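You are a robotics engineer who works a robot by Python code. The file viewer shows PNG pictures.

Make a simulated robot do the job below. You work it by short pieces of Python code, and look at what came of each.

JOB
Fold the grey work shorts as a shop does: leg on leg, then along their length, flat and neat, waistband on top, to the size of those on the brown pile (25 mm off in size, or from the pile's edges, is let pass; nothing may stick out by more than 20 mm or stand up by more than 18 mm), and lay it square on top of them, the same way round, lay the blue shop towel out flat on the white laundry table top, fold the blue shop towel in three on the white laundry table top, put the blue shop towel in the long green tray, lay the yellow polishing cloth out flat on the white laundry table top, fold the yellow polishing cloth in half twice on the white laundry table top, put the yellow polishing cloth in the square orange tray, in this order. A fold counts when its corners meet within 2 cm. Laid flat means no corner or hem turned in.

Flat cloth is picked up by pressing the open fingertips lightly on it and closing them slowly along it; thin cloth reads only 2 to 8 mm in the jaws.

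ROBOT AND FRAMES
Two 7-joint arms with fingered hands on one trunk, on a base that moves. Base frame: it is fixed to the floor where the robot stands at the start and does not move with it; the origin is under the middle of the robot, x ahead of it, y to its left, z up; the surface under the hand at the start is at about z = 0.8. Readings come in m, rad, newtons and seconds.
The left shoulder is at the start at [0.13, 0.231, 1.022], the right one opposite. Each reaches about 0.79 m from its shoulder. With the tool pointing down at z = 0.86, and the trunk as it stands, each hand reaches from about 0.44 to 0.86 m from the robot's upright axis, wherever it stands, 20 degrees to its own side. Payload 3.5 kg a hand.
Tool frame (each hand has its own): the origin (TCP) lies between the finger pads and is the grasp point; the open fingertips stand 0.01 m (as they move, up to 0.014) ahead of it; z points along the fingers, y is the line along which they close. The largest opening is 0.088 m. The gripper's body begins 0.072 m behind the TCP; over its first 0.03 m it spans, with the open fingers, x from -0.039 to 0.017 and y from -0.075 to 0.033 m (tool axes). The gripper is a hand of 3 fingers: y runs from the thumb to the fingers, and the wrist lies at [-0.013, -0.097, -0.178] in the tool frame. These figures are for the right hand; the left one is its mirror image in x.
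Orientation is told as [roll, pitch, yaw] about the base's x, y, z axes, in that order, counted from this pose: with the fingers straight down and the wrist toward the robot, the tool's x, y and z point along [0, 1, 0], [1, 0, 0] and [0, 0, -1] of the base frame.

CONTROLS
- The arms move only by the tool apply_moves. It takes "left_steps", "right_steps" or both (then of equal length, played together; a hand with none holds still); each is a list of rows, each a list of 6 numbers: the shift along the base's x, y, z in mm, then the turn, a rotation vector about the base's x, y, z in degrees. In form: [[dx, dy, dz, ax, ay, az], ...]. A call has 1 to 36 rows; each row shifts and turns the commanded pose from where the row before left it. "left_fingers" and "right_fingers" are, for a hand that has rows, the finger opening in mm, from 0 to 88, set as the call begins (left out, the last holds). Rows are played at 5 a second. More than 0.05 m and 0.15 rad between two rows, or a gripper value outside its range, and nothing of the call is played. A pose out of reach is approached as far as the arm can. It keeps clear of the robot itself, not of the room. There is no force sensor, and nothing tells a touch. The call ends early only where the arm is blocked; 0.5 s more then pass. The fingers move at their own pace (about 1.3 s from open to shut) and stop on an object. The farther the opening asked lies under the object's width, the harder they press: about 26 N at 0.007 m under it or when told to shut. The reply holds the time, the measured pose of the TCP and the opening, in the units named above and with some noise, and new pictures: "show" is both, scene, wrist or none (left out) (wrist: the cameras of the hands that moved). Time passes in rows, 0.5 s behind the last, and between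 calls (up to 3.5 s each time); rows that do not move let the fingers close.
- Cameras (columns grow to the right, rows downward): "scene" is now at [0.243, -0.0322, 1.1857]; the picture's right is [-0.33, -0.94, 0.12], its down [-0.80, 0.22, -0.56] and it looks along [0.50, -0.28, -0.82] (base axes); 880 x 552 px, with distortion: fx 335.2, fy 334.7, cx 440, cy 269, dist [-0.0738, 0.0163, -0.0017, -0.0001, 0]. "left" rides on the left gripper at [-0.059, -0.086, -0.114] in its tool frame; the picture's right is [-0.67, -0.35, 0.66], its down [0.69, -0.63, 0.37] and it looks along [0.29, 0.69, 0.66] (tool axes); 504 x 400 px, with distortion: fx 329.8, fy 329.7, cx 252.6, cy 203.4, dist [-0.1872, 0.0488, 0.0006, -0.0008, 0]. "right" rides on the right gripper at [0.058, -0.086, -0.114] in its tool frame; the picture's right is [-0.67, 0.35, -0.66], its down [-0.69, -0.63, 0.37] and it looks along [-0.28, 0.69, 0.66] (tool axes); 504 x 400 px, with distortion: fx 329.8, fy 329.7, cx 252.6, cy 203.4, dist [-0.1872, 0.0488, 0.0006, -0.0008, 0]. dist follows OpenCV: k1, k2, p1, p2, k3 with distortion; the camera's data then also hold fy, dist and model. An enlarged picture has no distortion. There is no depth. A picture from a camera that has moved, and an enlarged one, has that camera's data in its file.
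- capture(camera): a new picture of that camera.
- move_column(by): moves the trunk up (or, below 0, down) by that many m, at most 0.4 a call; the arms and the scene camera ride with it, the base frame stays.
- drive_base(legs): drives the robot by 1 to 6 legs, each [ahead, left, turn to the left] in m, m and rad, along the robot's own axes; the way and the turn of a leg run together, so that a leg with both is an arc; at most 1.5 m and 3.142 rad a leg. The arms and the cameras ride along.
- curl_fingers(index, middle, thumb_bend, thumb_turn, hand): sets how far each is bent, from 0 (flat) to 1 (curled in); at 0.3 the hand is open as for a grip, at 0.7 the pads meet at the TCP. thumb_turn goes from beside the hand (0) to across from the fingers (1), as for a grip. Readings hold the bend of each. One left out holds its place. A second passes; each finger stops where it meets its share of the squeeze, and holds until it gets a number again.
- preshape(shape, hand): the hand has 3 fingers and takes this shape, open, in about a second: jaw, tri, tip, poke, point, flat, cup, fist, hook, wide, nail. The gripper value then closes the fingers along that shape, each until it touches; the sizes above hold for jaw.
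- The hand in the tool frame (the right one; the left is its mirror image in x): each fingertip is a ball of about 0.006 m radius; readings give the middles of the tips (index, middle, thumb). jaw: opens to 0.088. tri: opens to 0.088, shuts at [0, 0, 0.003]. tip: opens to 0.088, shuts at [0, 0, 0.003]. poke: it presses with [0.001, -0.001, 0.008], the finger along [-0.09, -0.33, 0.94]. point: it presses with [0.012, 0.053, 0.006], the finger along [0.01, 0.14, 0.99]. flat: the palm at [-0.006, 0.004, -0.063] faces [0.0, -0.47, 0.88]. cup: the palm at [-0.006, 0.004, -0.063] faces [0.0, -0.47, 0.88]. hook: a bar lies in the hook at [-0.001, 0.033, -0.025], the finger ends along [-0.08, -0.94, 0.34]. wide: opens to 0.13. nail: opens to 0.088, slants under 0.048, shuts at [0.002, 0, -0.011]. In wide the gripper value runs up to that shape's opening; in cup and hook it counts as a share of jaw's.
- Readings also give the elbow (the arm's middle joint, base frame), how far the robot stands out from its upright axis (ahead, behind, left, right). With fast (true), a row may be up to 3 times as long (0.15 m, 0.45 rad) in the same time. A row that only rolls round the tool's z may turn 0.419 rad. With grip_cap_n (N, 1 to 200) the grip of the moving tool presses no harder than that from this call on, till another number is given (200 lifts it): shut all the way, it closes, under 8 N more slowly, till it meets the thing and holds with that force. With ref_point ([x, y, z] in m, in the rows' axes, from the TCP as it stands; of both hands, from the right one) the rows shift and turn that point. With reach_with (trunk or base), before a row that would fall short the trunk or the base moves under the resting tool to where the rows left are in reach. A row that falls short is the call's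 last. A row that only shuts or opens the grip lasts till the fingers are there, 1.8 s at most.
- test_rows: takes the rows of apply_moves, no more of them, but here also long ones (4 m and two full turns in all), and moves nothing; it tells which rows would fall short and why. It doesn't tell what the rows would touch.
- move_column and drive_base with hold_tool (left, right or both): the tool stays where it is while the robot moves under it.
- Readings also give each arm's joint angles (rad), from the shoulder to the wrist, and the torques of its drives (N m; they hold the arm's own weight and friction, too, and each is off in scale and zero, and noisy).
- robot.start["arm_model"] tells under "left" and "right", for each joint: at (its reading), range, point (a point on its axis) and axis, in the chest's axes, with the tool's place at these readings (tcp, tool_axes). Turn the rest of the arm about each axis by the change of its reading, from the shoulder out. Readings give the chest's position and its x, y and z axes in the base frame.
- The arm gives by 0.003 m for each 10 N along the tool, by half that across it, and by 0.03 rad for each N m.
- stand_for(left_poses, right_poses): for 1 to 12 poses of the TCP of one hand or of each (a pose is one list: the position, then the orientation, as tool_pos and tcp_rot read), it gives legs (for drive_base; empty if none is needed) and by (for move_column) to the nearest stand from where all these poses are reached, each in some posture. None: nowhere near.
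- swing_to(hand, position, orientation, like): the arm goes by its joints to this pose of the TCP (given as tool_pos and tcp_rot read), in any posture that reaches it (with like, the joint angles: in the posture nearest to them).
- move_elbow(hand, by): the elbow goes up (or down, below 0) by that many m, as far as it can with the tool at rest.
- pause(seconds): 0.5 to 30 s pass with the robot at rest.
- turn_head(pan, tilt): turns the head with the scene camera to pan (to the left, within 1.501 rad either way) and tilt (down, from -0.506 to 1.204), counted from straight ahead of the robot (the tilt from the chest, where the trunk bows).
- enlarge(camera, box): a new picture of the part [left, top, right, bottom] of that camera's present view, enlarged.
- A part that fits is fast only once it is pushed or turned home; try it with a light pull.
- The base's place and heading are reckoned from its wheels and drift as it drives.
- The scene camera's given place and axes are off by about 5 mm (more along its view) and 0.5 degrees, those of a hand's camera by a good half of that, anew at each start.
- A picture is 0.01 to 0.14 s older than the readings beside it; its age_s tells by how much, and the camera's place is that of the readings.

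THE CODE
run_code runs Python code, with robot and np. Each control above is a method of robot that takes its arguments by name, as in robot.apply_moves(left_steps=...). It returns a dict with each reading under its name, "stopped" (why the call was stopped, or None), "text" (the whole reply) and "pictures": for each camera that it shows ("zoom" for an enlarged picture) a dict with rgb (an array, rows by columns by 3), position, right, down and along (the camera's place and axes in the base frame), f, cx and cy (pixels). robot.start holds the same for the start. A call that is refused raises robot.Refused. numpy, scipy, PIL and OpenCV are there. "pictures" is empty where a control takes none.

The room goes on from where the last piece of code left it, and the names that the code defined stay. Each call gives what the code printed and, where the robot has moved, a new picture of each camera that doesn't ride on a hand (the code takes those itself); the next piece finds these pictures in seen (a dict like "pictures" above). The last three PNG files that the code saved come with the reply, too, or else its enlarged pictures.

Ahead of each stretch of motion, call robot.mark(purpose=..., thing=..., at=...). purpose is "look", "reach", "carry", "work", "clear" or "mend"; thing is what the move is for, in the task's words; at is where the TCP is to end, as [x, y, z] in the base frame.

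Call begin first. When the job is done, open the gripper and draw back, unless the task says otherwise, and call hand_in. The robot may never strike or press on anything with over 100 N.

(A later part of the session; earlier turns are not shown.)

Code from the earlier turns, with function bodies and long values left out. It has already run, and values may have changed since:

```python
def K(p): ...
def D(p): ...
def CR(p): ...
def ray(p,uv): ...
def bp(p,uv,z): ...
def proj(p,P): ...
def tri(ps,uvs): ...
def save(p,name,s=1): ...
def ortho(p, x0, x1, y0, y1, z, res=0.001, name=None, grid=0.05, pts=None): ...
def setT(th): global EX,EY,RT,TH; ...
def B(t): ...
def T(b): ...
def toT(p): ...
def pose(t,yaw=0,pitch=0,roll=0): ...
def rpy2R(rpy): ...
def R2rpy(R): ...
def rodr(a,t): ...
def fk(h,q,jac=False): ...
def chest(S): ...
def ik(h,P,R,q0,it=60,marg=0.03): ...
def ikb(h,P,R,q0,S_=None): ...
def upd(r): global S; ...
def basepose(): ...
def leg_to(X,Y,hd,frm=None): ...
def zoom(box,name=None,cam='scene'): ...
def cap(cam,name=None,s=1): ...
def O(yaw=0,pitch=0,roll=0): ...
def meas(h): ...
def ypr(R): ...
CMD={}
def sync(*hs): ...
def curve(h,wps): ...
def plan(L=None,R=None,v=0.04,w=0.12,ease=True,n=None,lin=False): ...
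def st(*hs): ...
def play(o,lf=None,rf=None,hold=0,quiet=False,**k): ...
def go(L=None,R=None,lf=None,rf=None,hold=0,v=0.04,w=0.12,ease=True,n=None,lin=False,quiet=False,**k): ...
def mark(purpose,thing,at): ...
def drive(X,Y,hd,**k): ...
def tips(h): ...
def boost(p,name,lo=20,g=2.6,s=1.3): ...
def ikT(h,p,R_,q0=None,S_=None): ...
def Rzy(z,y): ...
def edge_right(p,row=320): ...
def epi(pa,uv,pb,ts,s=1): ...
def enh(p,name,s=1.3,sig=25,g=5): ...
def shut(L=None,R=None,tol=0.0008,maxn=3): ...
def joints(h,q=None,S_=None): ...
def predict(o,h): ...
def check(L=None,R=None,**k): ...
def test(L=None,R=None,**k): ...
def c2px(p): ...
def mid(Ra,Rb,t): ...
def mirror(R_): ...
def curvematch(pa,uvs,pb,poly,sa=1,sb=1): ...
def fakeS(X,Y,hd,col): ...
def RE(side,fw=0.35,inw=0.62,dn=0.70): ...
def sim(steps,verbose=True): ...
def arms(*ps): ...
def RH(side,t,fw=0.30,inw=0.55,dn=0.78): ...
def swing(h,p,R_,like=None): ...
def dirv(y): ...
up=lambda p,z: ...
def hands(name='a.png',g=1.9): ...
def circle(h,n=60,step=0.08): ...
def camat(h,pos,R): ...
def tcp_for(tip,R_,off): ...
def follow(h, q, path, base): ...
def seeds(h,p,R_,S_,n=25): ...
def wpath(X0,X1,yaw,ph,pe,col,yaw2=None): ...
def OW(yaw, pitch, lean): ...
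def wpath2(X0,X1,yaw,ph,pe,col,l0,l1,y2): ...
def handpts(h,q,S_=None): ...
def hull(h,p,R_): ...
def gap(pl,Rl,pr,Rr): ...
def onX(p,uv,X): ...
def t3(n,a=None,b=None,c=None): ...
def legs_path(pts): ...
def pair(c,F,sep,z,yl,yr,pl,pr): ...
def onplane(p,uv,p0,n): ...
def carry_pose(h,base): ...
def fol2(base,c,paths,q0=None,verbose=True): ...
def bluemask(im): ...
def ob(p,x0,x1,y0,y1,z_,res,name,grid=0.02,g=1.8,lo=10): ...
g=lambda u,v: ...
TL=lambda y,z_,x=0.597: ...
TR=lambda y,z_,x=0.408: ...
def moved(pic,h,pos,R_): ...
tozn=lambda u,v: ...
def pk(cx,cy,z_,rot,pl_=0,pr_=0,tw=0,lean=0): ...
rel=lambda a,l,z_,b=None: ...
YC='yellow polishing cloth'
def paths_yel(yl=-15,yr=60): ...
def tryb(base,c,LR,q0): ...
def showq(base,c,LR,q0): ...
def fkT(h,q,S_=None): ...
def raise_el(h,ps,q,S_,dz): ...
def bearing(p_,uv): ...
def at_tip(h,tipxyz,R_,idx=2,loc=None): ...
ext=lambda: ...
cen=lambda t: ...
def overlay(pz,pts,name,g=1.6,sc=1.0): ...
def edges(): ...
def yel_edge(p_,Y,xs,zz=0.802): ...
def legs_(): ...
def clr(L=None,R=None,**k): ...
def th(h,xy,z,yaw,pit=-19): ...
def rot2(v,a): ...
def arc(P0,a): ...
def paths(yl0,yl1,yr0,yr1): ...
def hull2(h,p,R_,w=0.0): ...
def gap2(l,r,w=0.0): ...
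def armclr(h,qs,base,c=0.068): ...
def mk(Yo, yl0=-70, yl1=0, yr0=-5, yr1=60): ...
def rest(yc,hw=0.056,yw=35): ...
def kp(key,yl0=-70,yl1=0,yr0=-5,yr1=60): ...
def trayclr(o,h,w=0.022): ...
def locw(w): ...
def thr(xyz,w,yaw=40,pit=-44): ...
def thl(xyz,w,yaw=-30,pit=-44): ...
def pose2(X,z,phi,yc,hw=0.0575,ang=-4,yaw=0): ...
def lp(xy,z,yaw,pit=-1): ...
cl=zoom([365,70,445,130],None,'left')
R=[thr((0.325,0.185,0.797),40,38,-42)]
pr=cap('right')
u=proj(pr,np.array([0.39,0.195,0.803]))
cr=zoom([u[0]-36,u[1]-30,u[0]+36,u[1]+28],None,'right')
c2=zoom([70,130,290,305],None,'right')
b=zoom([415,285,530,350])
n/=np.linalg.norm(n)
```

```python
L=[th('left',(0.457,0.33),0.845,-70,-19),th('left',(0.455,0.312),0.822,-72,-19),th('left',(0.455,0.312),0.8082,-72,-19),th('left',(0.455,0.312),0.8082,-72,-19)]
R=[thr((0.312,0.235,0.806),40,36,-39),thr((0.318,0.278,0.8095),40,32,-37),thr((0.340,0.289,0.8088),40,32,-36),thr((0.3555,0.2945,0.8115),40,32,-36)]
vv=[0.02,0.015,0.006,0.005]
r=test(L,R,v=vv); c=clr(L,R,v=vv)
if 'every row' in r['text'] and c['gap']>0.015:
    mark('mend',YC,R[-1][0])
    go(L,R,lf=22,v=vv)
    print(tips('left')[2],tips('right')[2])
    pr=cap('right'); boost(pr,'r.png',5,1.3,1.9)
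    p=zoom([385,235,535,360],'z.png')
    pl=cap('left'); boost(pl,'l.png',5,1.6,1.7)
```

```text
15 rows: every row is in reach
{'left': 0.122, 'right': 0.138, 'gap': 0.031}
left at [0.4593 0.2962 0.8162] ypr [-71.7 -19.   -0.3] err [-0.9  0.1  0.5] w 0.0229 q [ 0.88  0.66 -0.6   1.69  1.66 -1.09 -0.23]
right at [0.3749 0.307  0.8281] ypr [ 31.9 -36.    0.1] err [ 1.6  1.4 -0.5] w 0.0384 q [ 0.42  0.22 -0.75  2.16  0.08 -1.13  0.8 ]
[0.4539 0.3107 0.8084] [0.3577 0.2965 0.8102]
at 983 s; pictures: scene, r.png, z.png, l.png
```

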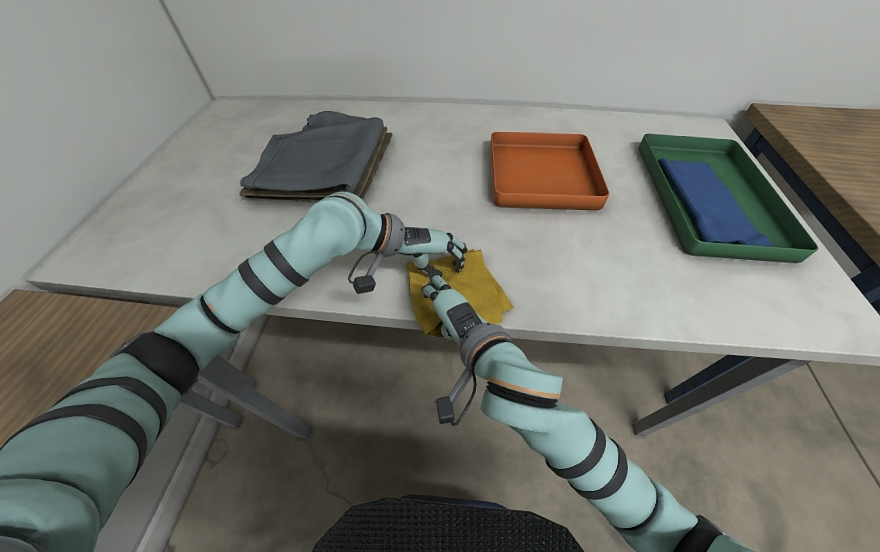

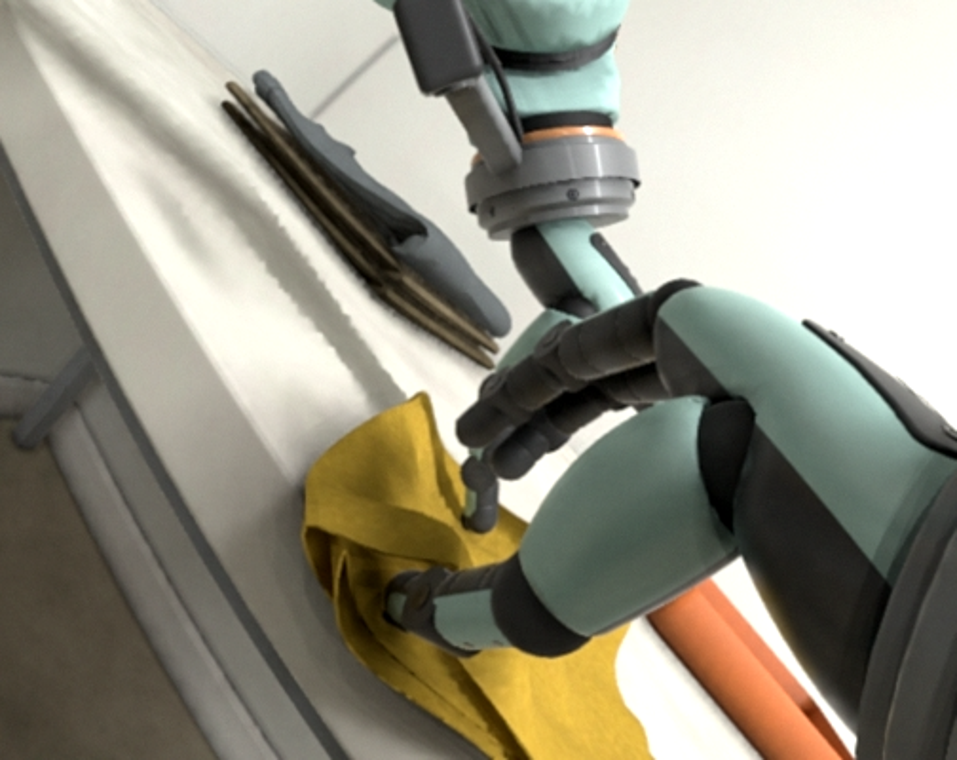

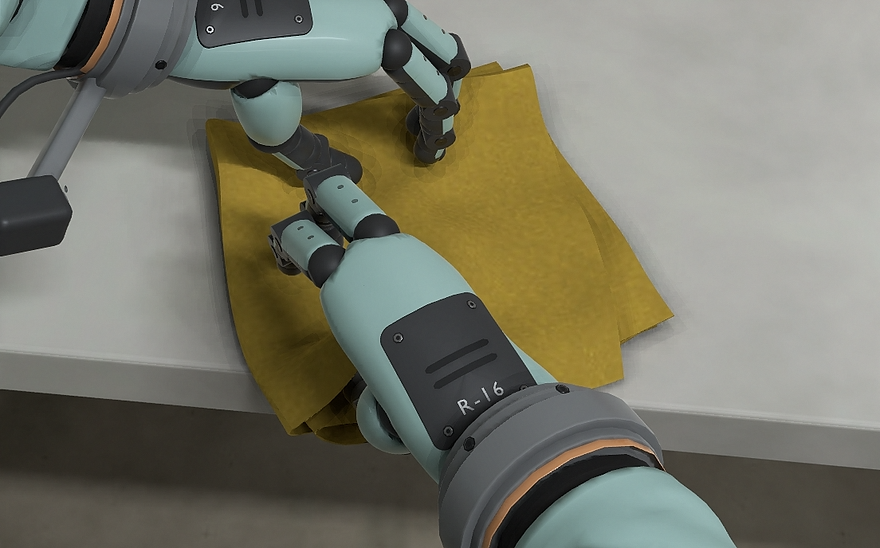

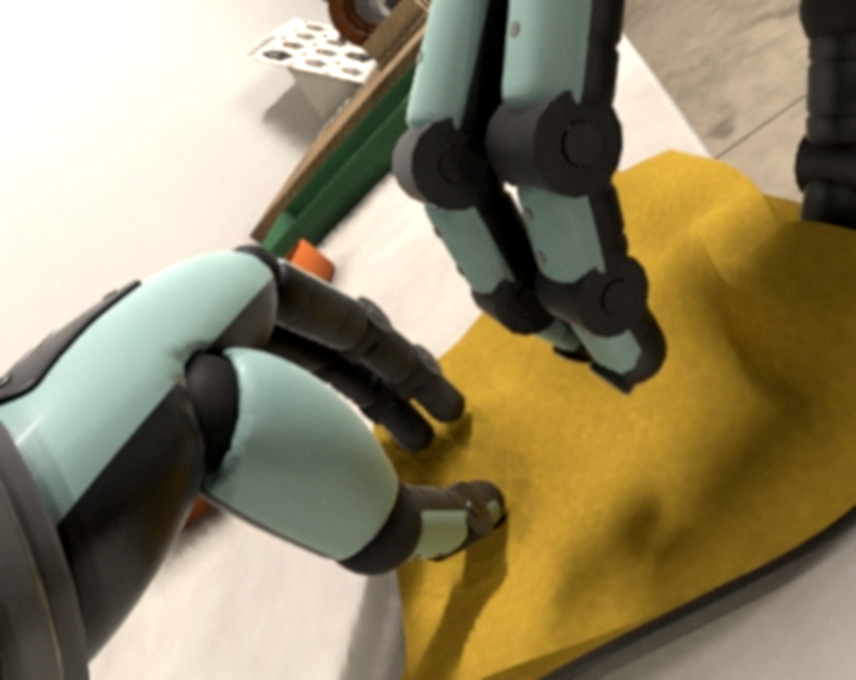

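```python
cr=zoom([150,240,310,380],None,'right'); boost(cr,'c.png',10,1.9,2.0)
b=zoom([415,295,485,345]); boost(b,'b.png',5,2.0,1.1)
```

```text
at 983 s; pictures: c.png, b.png
```

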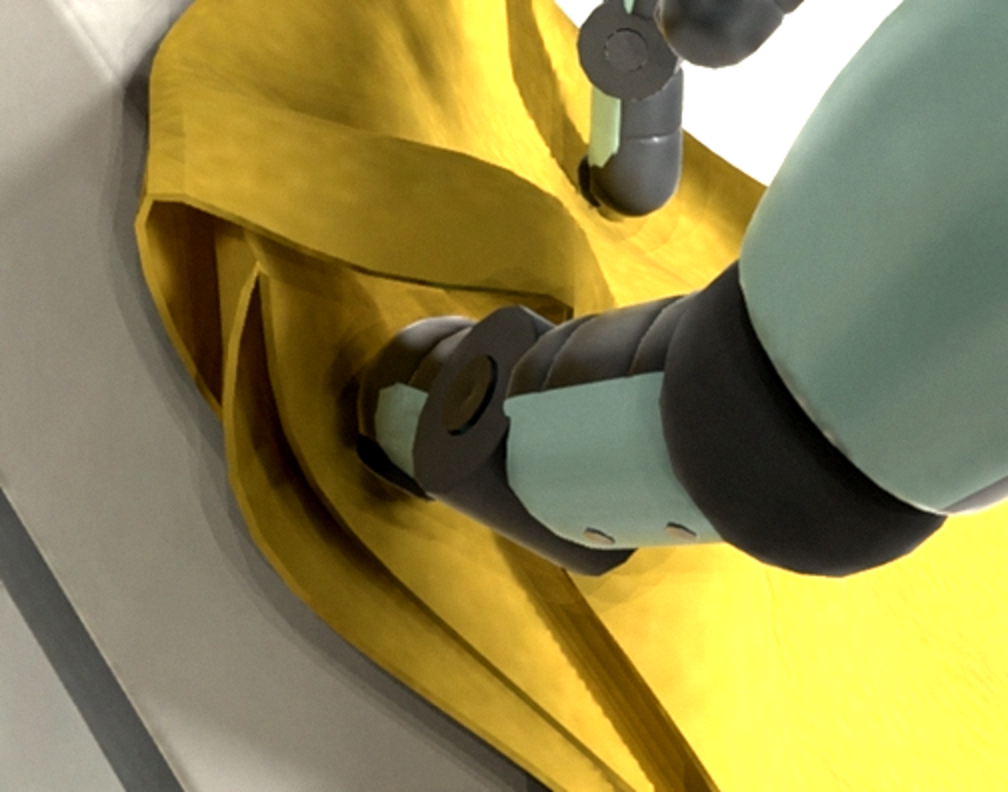

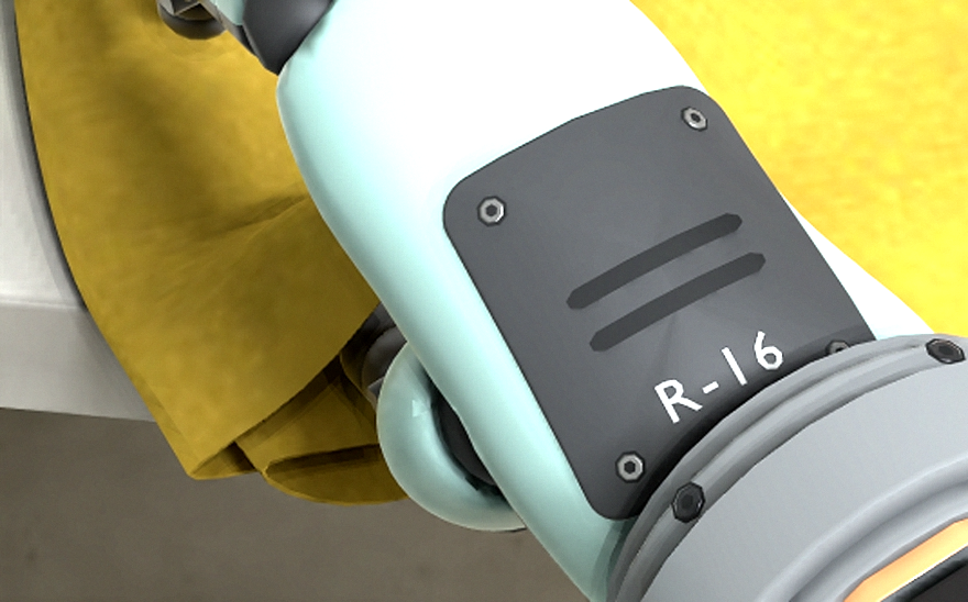

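```python
curvematch(cr,[(190,202),(280,240),(370,272),(450,287)],b,[(192,475),(240,440),(300,388),(345,345),(380,305),(420,260)],2,1.1)
for uv in [(570,575),(640,675),(715,785)]: print(uv,[bp(cr,(uv[0]/2,uv[1]/2),z).round(4) for z in (0.805,0.809)])
print([onplane(cr,(572/2,303/2),np.array([x,0,0]),np.array([1,0,0])).round(4) for x in (0.355,0.362,0.37)])
print(tri([cr,pl],[(575/2,215/2),(700/1.7,228/1.7)]))
```

```text
(190, 202) [0.3394 0.3155 0.8113] err 0.5 [222. 453.]
(280, 240) [0.3443 0.3101 0.8129] err 0.9 [268. 416.]
(370, 272) [0.3496 0.3046 0.8148] err 0.6 [314. 375.]
(450, 287) [0.3536 0.3002 0.8177] err 0.7 [350. 339.]
(570, 575) [array([0.3687, 0.2773, 0.805 ]), array([0.3598, 0.2777, 0.809 ])]
(640, 675) [array([0.3684, 0.2677, 0.805 ]), array([0.3595, 0.2687, 0.809 ])]
(715, 785) [array([0.3677, 0.2578, 0.805 ]), array([0.3589, 0.2594, 0.809 ])]
[array([0.355 , 0.2932, 0.8243]), array([0.362 , 0.2937, 0.8219]), array([0.37  , 0.2943, 0.819 ])]
(array([0.3746, 0.2973, 0.8274]), [29.999289345423186, 16.530862124692955])
at 983 s; pictures: none, as the robot has not moved
```

```python
R=[thr((0.3565,0.2945,0.8150),40,32,-37),thr((0.372,0.299,0.8155),40,30,-38),thr((0.376,0.275,0.8160),40,30,-38),thr((0.379,0.250,0.8160),40,32,-38)]
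vv=[0.003,0.005,0.006,0.007]
r=test(None,R,v=vv); c=clr([CMD['left']]*4,R,v=vv); print([gap2(CMD['left'],x,0.04) for x in R])
if 'every row' in r['text']:
    mark('mend',YC,R[-1][0])
    go(None,R,v=vv,lin=True)
    print(tips('right')[2])
    pr=cap('right'); boost(pr,'r.png',5,1.3,1.9)
    p=zoom([385,235,535,360],'z.png')
    pl=cap('left'); boost(pl,'l.png',5,1.6,1.7)
```

```text
14 rows: every row is in reach
{'left': 0.122, 'right': 0.125, 'gap': 0.014}
[0.037, 0.024, 0.029, 0.025]
right at [0.3965 0.2601 0.8322] ypr [ 31.7 -37.9   0.1] err [ 0.2 -0.6 -1.6] w 0.0384 q [ 0.44  0.38 -0.68  2.19  0.15 -1.02  0.82]
[0.3798 0.2501 0.8136]
at 986 s; pictures: scene, r.png, z.png, l.png
```

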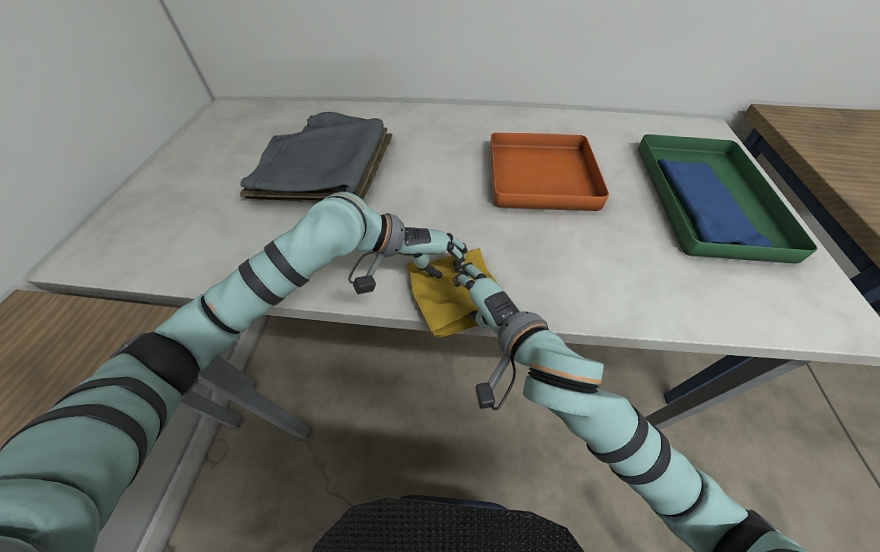

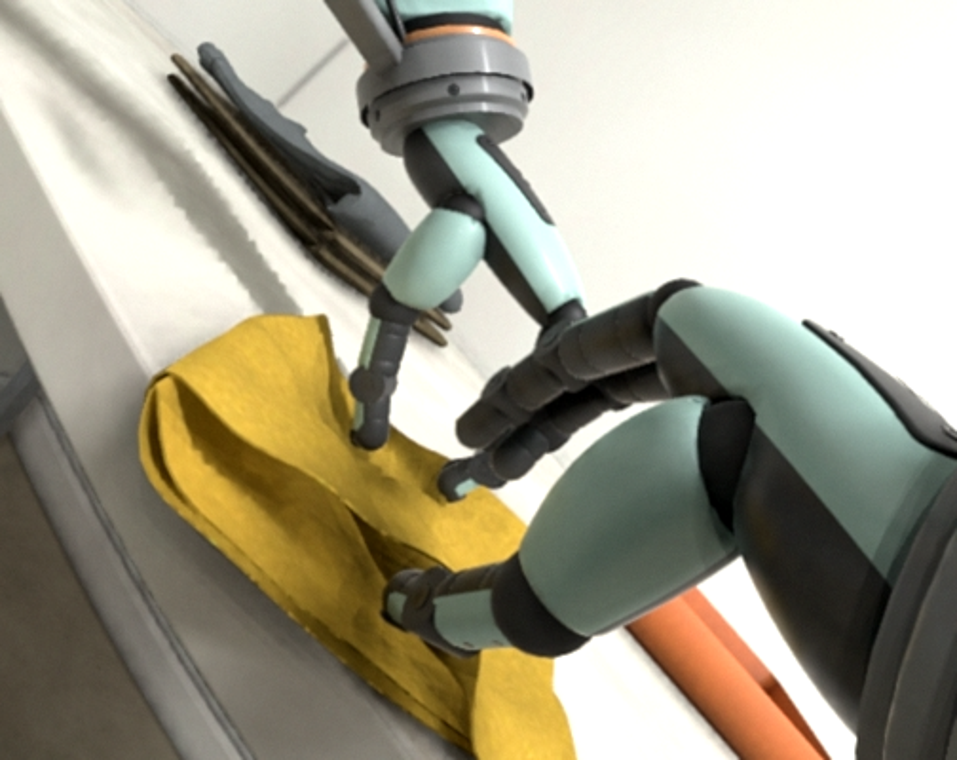

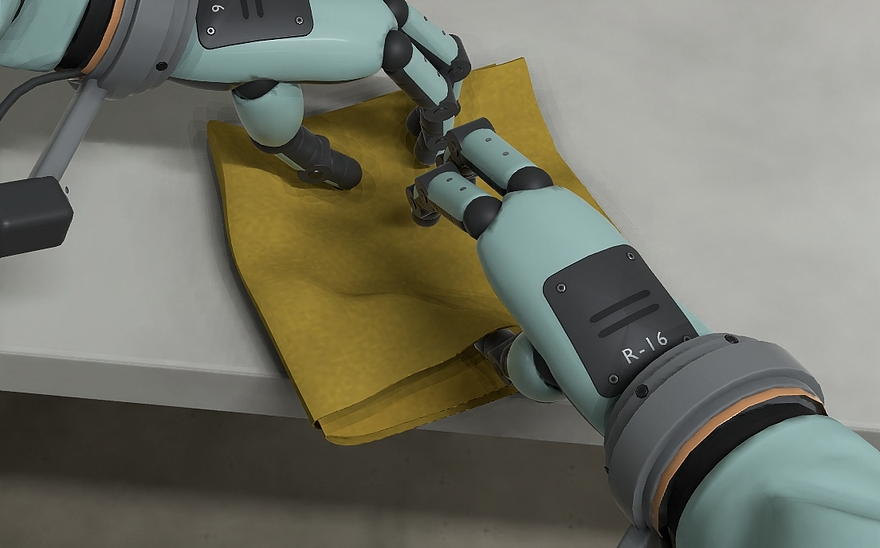

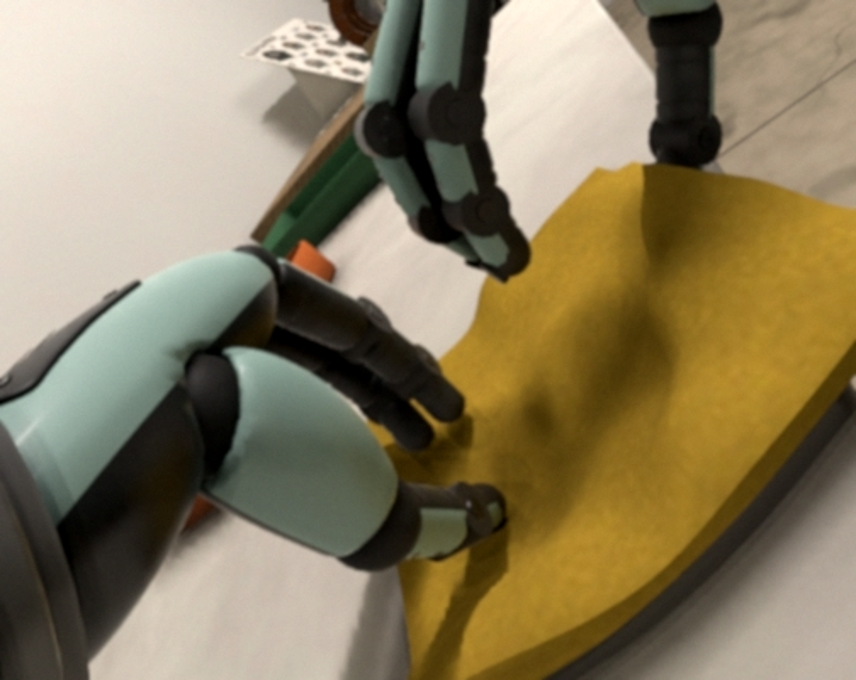

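```python
R=[thr((0.3835,0.236,0.8165),40,32,-38),thr((0.3885,0.218,0.8165),40,32,-38)]
mark('mend',YC,R[-1][0])
go(None,R,v=0.007,lin=True)
print(tips('right')[2])
pr=cap('right'); cr=zoom([140,240,340,400],None,'right'); boost(cr,'c.png',10,1.7,1.9)
p=zoom([385,235,535,360],'z.png')
cl=zoom([290,40,450,170],None,'left'); boost(cl,'l.png',5,1.8,1.7)
```

```text
right at [0.4072 0.2266 0.8343] ypr [ 31.7 -37.9   0.1] err [ 1.4 -2.1 -0. ] w 0.0384 q [ 0.44  0.5  -0.63  2.21  0.22 -0.96  0.83]
[0.3905 0.2166 0.8157]
at 988 s; pictures: scene, c.png, z.png, l.png
```

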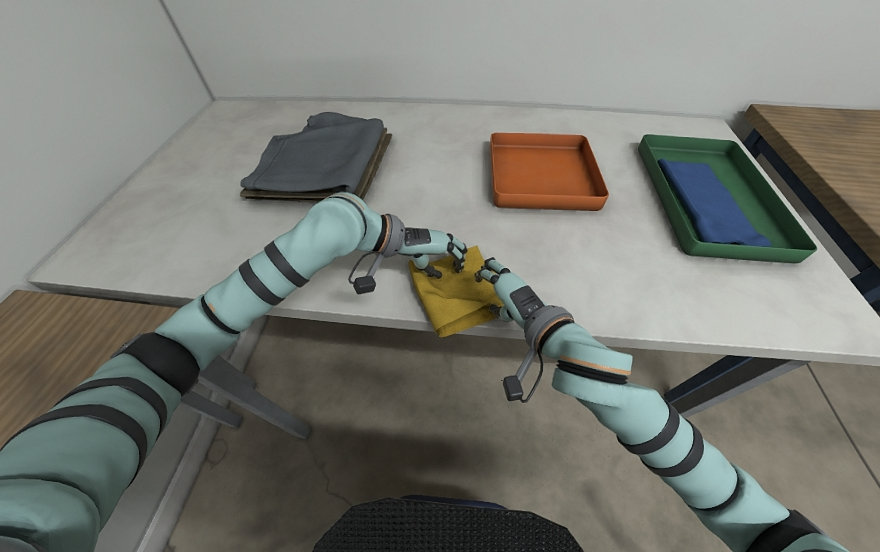

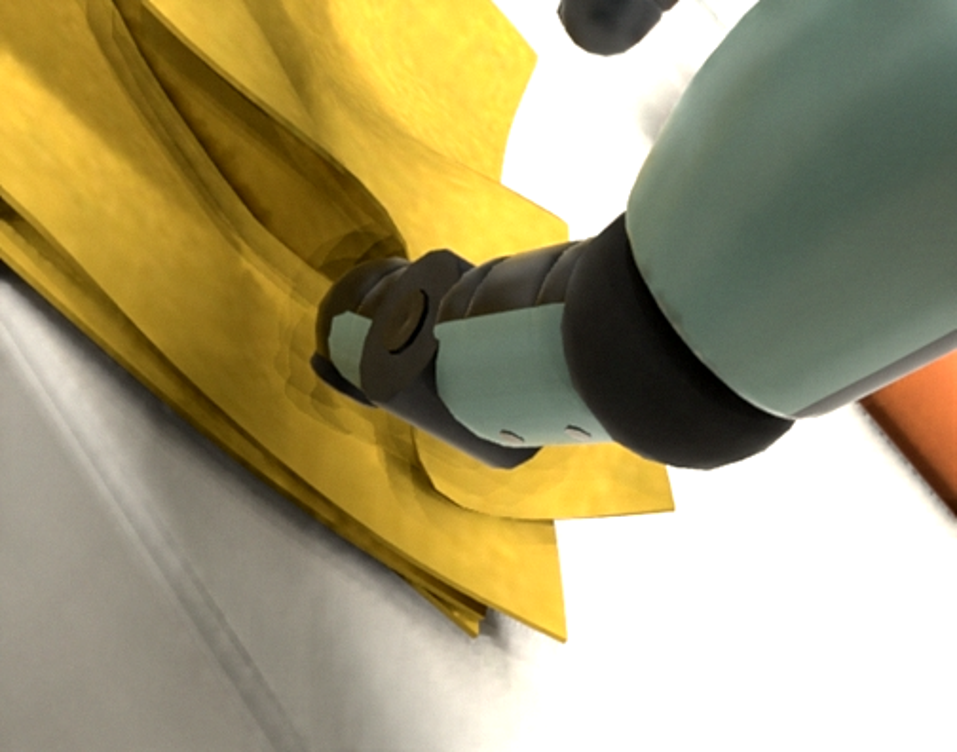

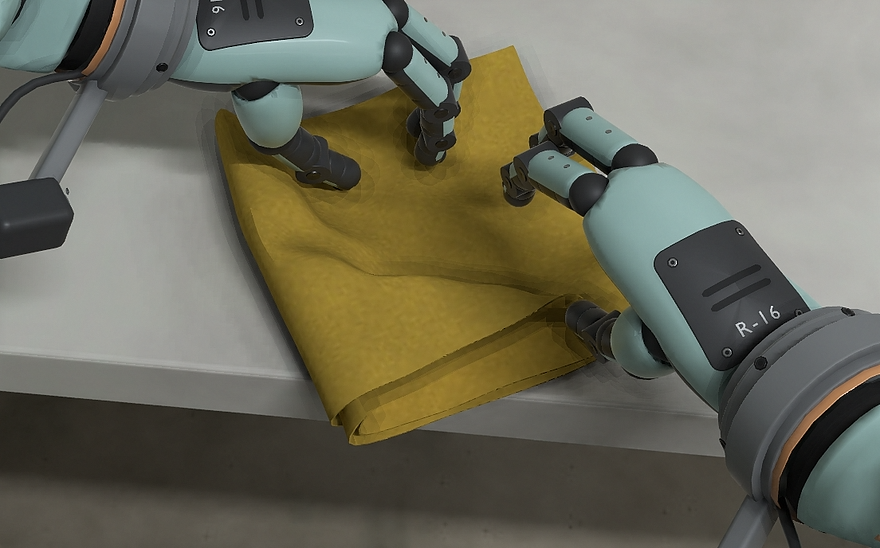

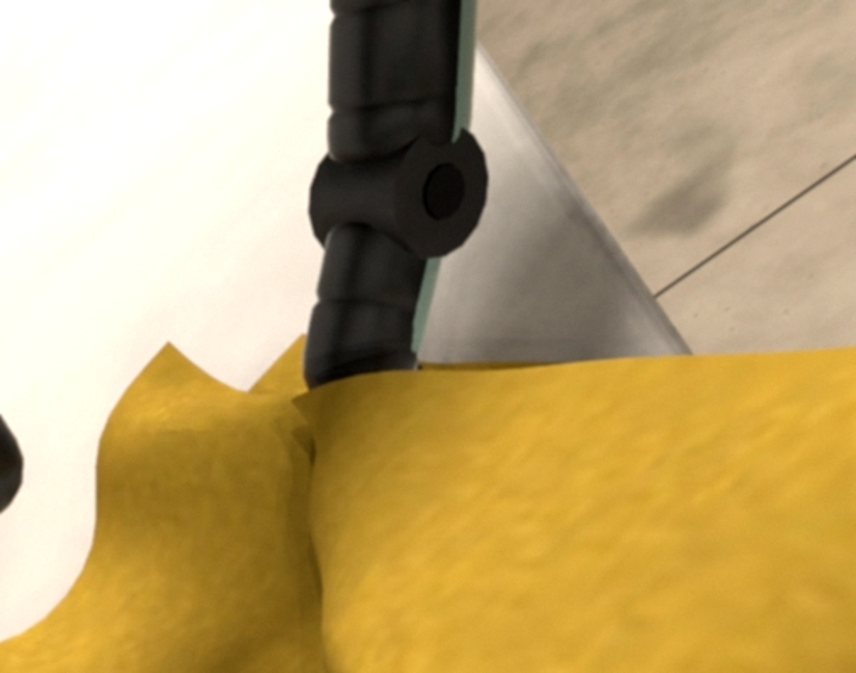

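```python
st()
p=cap('scene','p.png'); cr=cap('right','cr.png'); cl=cap('left','cl.png')
import inspect
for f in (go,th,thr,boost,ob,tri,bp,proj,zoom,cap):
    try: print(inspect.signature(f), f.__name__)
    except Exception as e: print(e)
boost(cr,'cr.png',scale=1.9) if False else None
```

```text
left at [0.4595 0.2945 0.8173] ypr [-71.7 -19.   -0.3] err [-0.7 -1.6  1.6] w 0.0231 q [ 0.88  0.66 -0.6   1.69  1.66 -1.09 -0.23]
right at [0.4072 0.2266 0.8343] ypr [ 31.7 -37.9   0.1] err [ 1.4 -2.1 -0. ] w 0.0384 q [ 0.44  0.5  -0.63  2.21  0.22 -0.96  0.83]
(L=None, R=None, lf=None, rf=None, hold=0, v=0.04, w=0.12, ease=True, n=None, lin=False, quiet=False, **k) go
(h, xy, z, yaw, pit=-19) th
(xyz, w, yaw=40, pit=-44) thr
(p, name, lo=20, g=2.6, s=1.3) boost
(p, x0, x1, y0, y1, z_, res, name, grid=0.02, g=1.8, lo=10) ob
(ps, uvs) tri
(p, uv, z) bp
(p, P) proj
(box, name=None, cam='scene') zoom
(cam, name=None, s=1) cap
at 988 s; pictures: p.png, cr.png, cl.png
```

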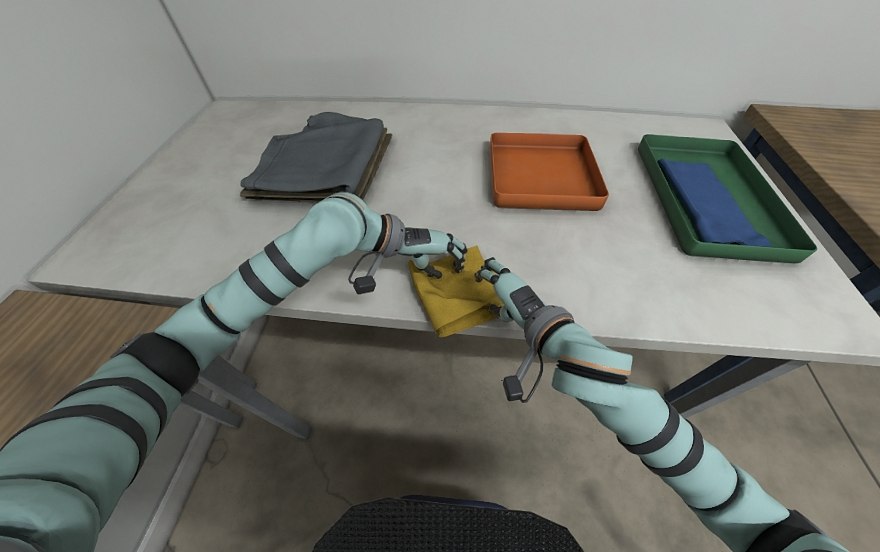

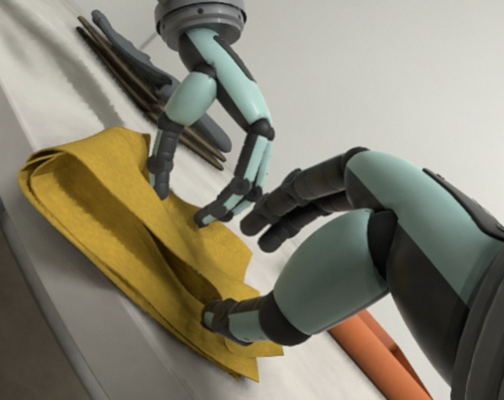

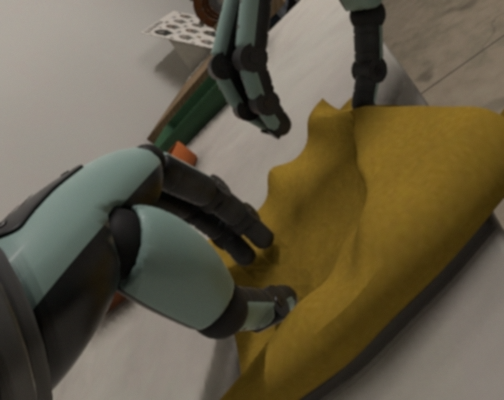

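```python
zoom([390,220,540,350],'z1.png')
zoom([130,230,330,400],'z2.png','right')
zoom([230,40,430,220],'z3.png','left')
print(tips('right'),tips('left'))
```

```text
[[0.4236 0.243  0.8482]
 [0.4309 0.2306 0.8479]
 [0.3905 0.2166 0.8157]] [[0.4608 0.2766 0.8199]
 [0.4732 0.2807 0.8197]
 [0.4546 0.3103 0.81  ]]
at 988 s; pictures: z1.png, z2.png, z3.png
```

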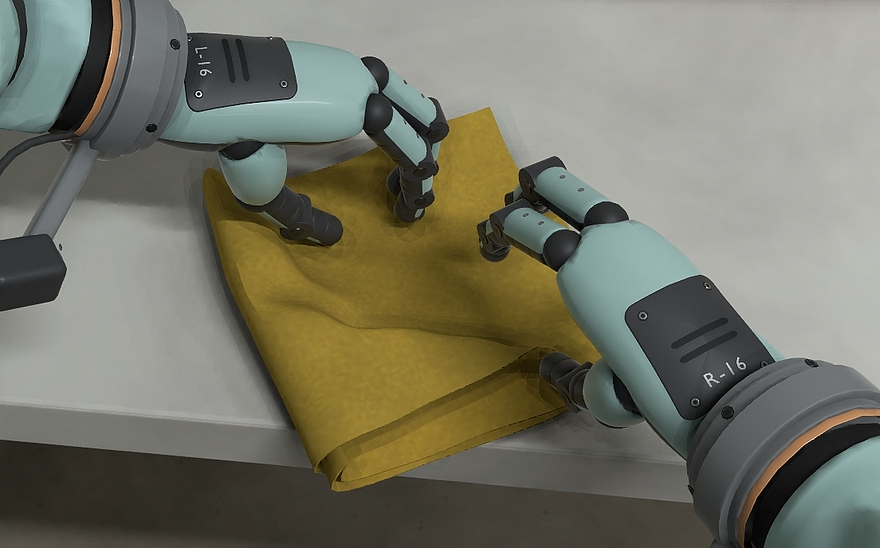

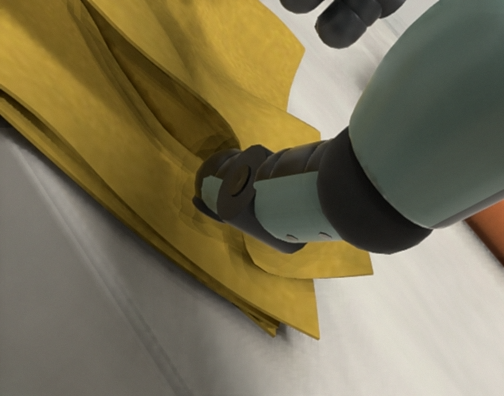

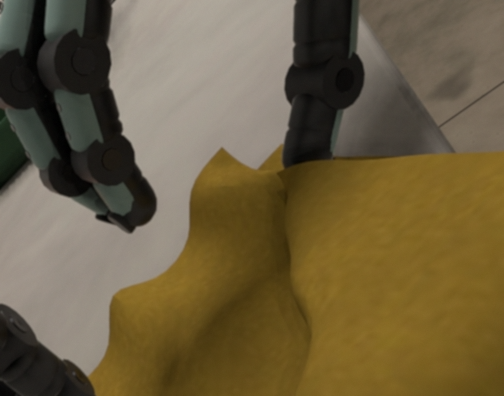

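```python
zr=zoom([130,230,330,400],'z2.png','right')
zl=zoom([230,40,430,220],'z3.png','left')
print(type(zr), zr['rgb'].shape if zr else None)
print('L4',tri([zr,zl],[(372,275),(222,148)]))
print('L3',tri([zr,zl],[(319,338),(287,143)]))
for n,uv in dict(L4=(372,275),L3=(319,338),L1=(276,335),L2=(281,323)).items():
    print(n,[np.round(bp(zr,uv,z),4) for z in (0.802,0.806,0.81,0.815)])
```

```text
<class 'dict'> (396, 504, 3)
L4 (array([0.4152, 0.1809, 0.8182]), [0.32141244421071213, 0.21547136396757308])
L3 (array([0.3998, 0.1809, 0.8059]), [4.607654734302301, 2.837832658118325])
L4 [array([0.4641, 0.1737, 0.802 ]), array([0.452 , 0.1754, 0.806 ]), array([0.44  , 0.1772, 0.81  ]), array([0.4249, 0.1794, 0.815 ])]
L3 [array([0.4106, 0.1788, 0.802 ]), array([0.4017, 0.1803, 0.806 ]), array([0.3928, 0.1818, 0.81  ]), array([0.3816, 0.1836, 0.815 ])]
L1 [array([0.3957, 0.1868, 0.802 ]), array([0.3876, 0.1878, 0.806 ]), array([0.3796, 0.1888, 0.81  ]), array([0.3695, 0.1901, 0.815 ])]
L2 [array([0.4004, 0.1873, 0.802 ]), array([0.3921, 0.1883, 0.806 ]), array([0.3838, 0.1892, 0.81  ]), array([0.3734, 0.1905, 0.815 ])]
at 988 s; pictures: z2.png, z3.png
```

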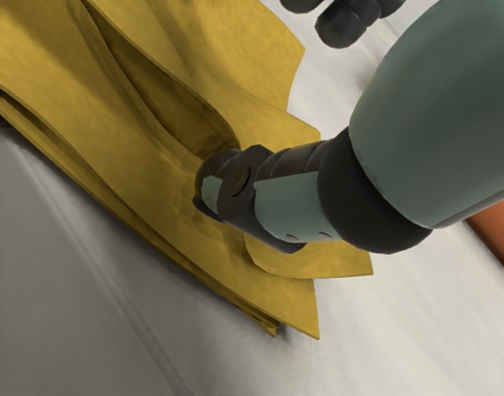

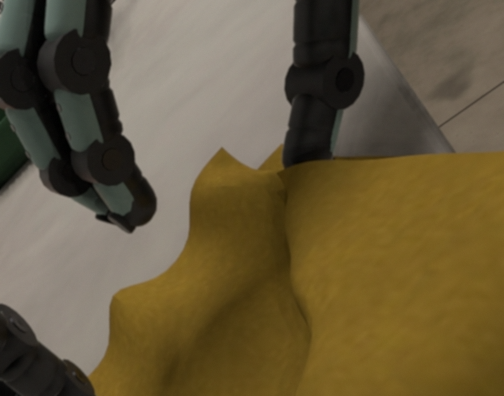

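```python
p0,Rr=CMD['right']; print(p0)
w1=(p0+np.array([-0.018,-0.011,0.001]),Rr)
w2=(p0+np.array([-0.034,-0.021,0.010]),Rr)
mark('clear','yellow polishing cloth',w2[0])
r=go(R=[w1,w2],v=0.006,hold=2)
st()
zoom([390,220,540,350],'z1.png')
cr=cap('right','cr.png'); cl=cap('left','cl.png')
```

```text
[0.4058 0.2288 0.8343]
right at [0.3719 0.207  0.8444] ypr [ 31.5 -37.9   0.1] err [ 0.1 -0.7  0.1] w 0.0384 q [ 0.35  0.55 -0.61  2.35  0.24 -1.02  0.83]
left at [0.4596 0.2946 0.8175] ypr [-71.7 -19.   -0.3] err [-0.6 -1.4  1.8] w 0.0216 q [ 0.88  0.66 -0.6   1.68  1.66 -1.09 -0.23]
right at [0.3719 0.207  0.8444] ypr [ 31.5 -37.9   0.1] err [ 0.1 -0.7  0.1] w 0.0384 q [ 0.35  0.55 -0.61  2.35  0.24 -1.02  0.83]
at 990 s; pictures: scene, z1.png, cr.png, cl.png
```

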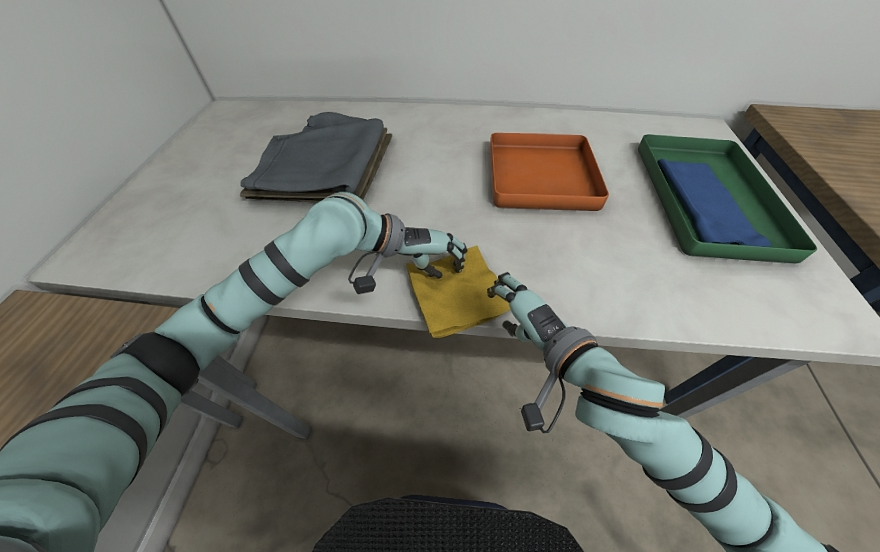

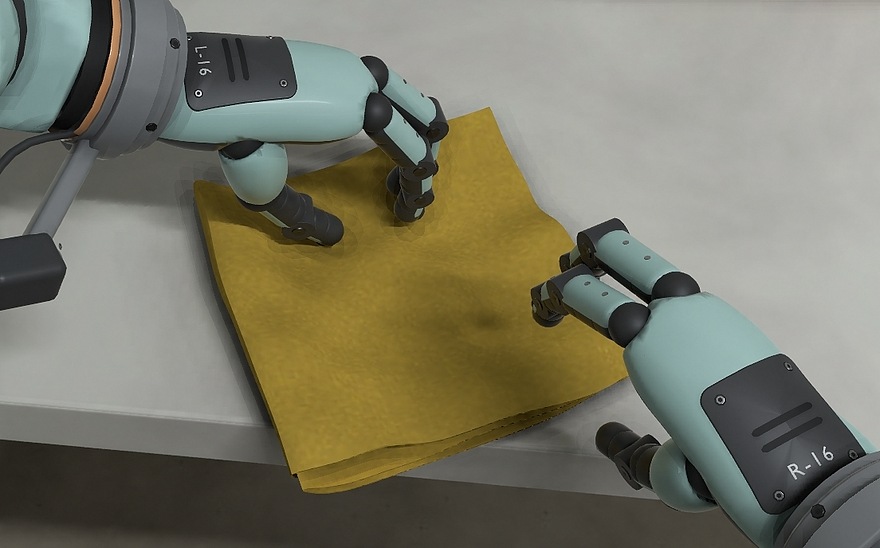

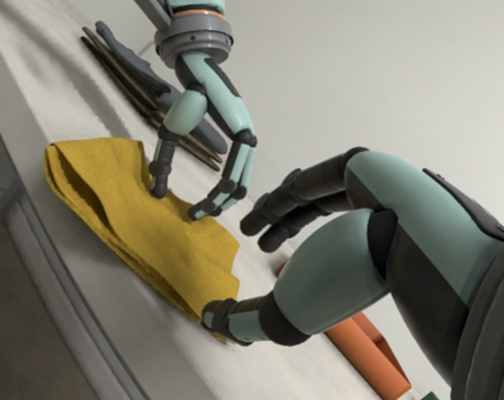

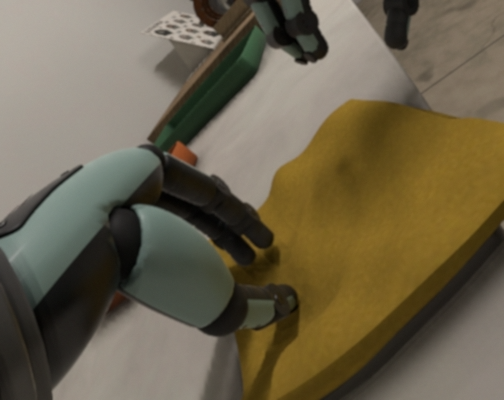

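```python
import inspect
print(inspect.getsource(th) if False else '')
zl=zoom([270,40,470,200],'z3.png','left')
zr=zoom([150,260,290,380],'z2.png','right')
for yaw in (30,45,60):
    w=th('right',(0.415,0.185),0.85,yaw)
    print(yaw,w[0]); test(None,[w])
print(cr.keys())
```

```text
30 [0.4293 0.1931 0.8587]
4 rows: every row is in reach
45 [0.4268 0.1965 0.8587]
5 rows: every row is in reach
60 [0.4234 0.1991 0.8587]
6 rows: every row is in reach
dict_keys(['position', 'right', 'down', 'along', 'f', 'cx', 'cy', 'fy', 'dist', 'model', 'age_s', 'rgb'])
at 990 s; pictures: scene, z3.png, z2.png
```

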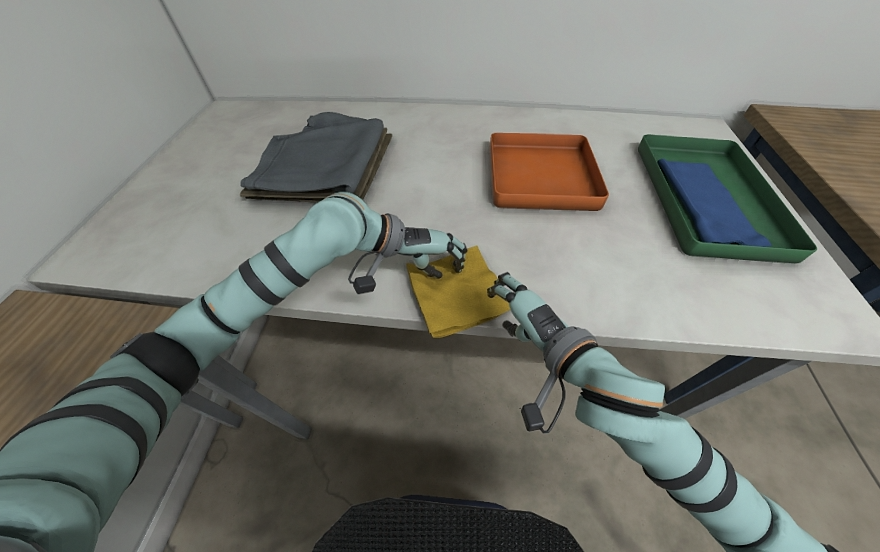

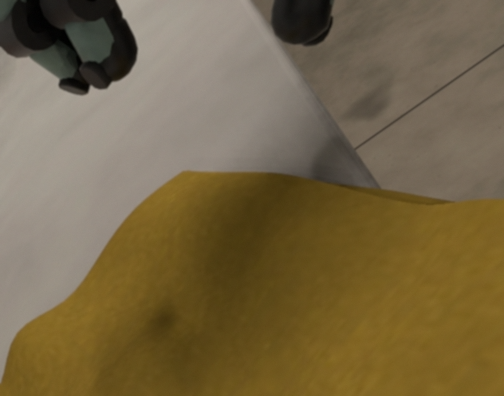

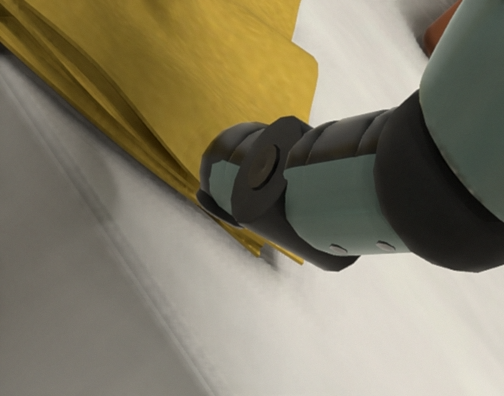

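```python
w=th('right',(0.412,0.165),0.852,50)
p0,Rr=CMD['right']
wm=(0.5*(p0+w[0])+np.array([0,0,0.008]),O(41,-28.5,0))
mark('reach','yellow polishing cloth',w[0])
r=go(R=[wm,w],rf=22,v=0.02,hold=1)
zoom([390,220,540,350],'z1.png')
cr=cap('right','cr.png'); cl=cap('left','cl.png')
```

```text
right at [0.4228 0.1769 0.8585] ypr [ 50.2 -19.   -0.1] err [ 0.  -0.6 -2.2] w 0.0227 q [ 0.83  0.93 -0.67  2.12  1.16 -1.    0.57]
at 992 s; pictures: scene, z1.png, cr.png, cl.png
```

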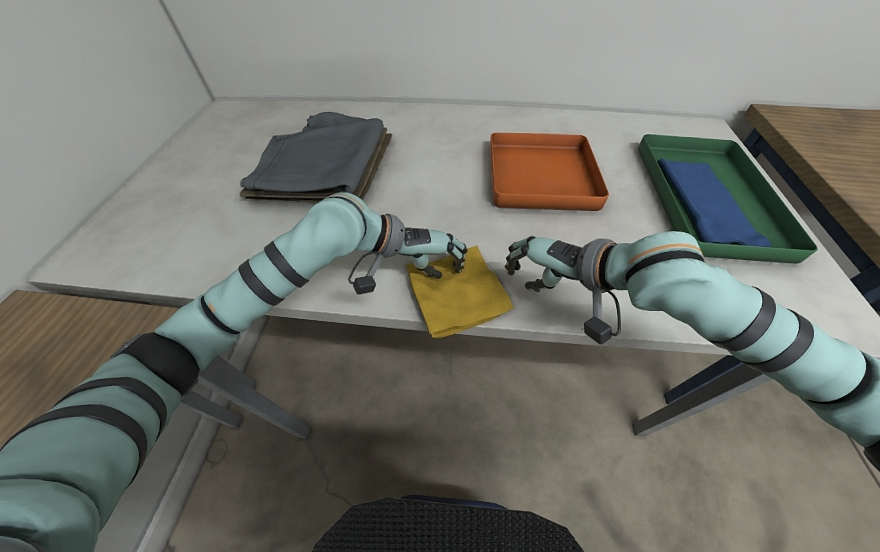

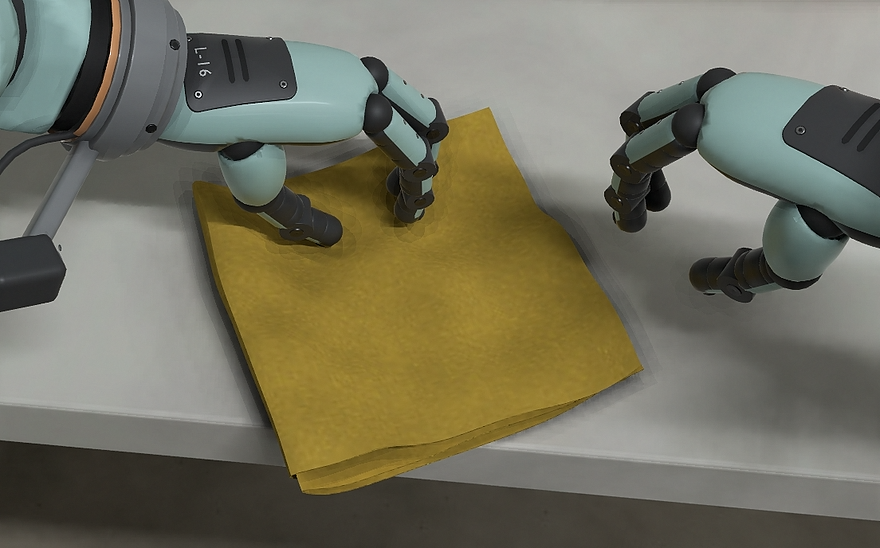

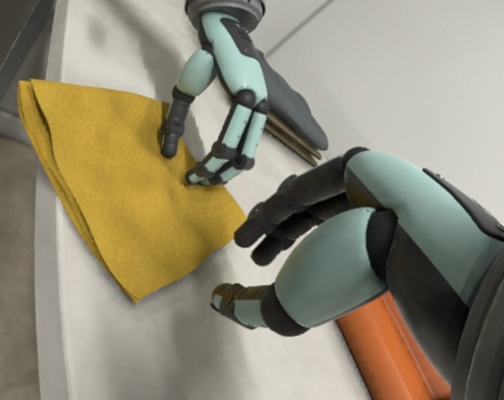

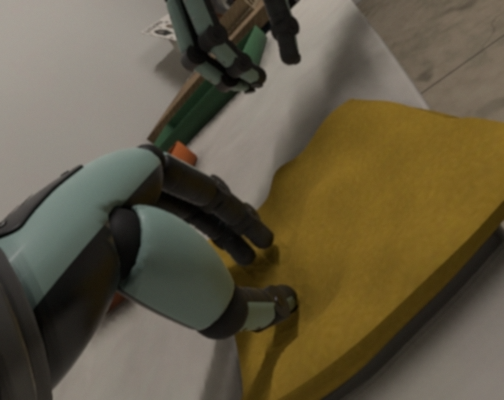

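```python
zr=zoom([95,255,175,319],'z2.png','right')
zs=zoom([475,285,535,330],'z1.png')
zl=zoom([310,70,390,134],'z3.png','left')
```

```text
at 992 s; pictures: z2.png, z1.png, z3.png
```

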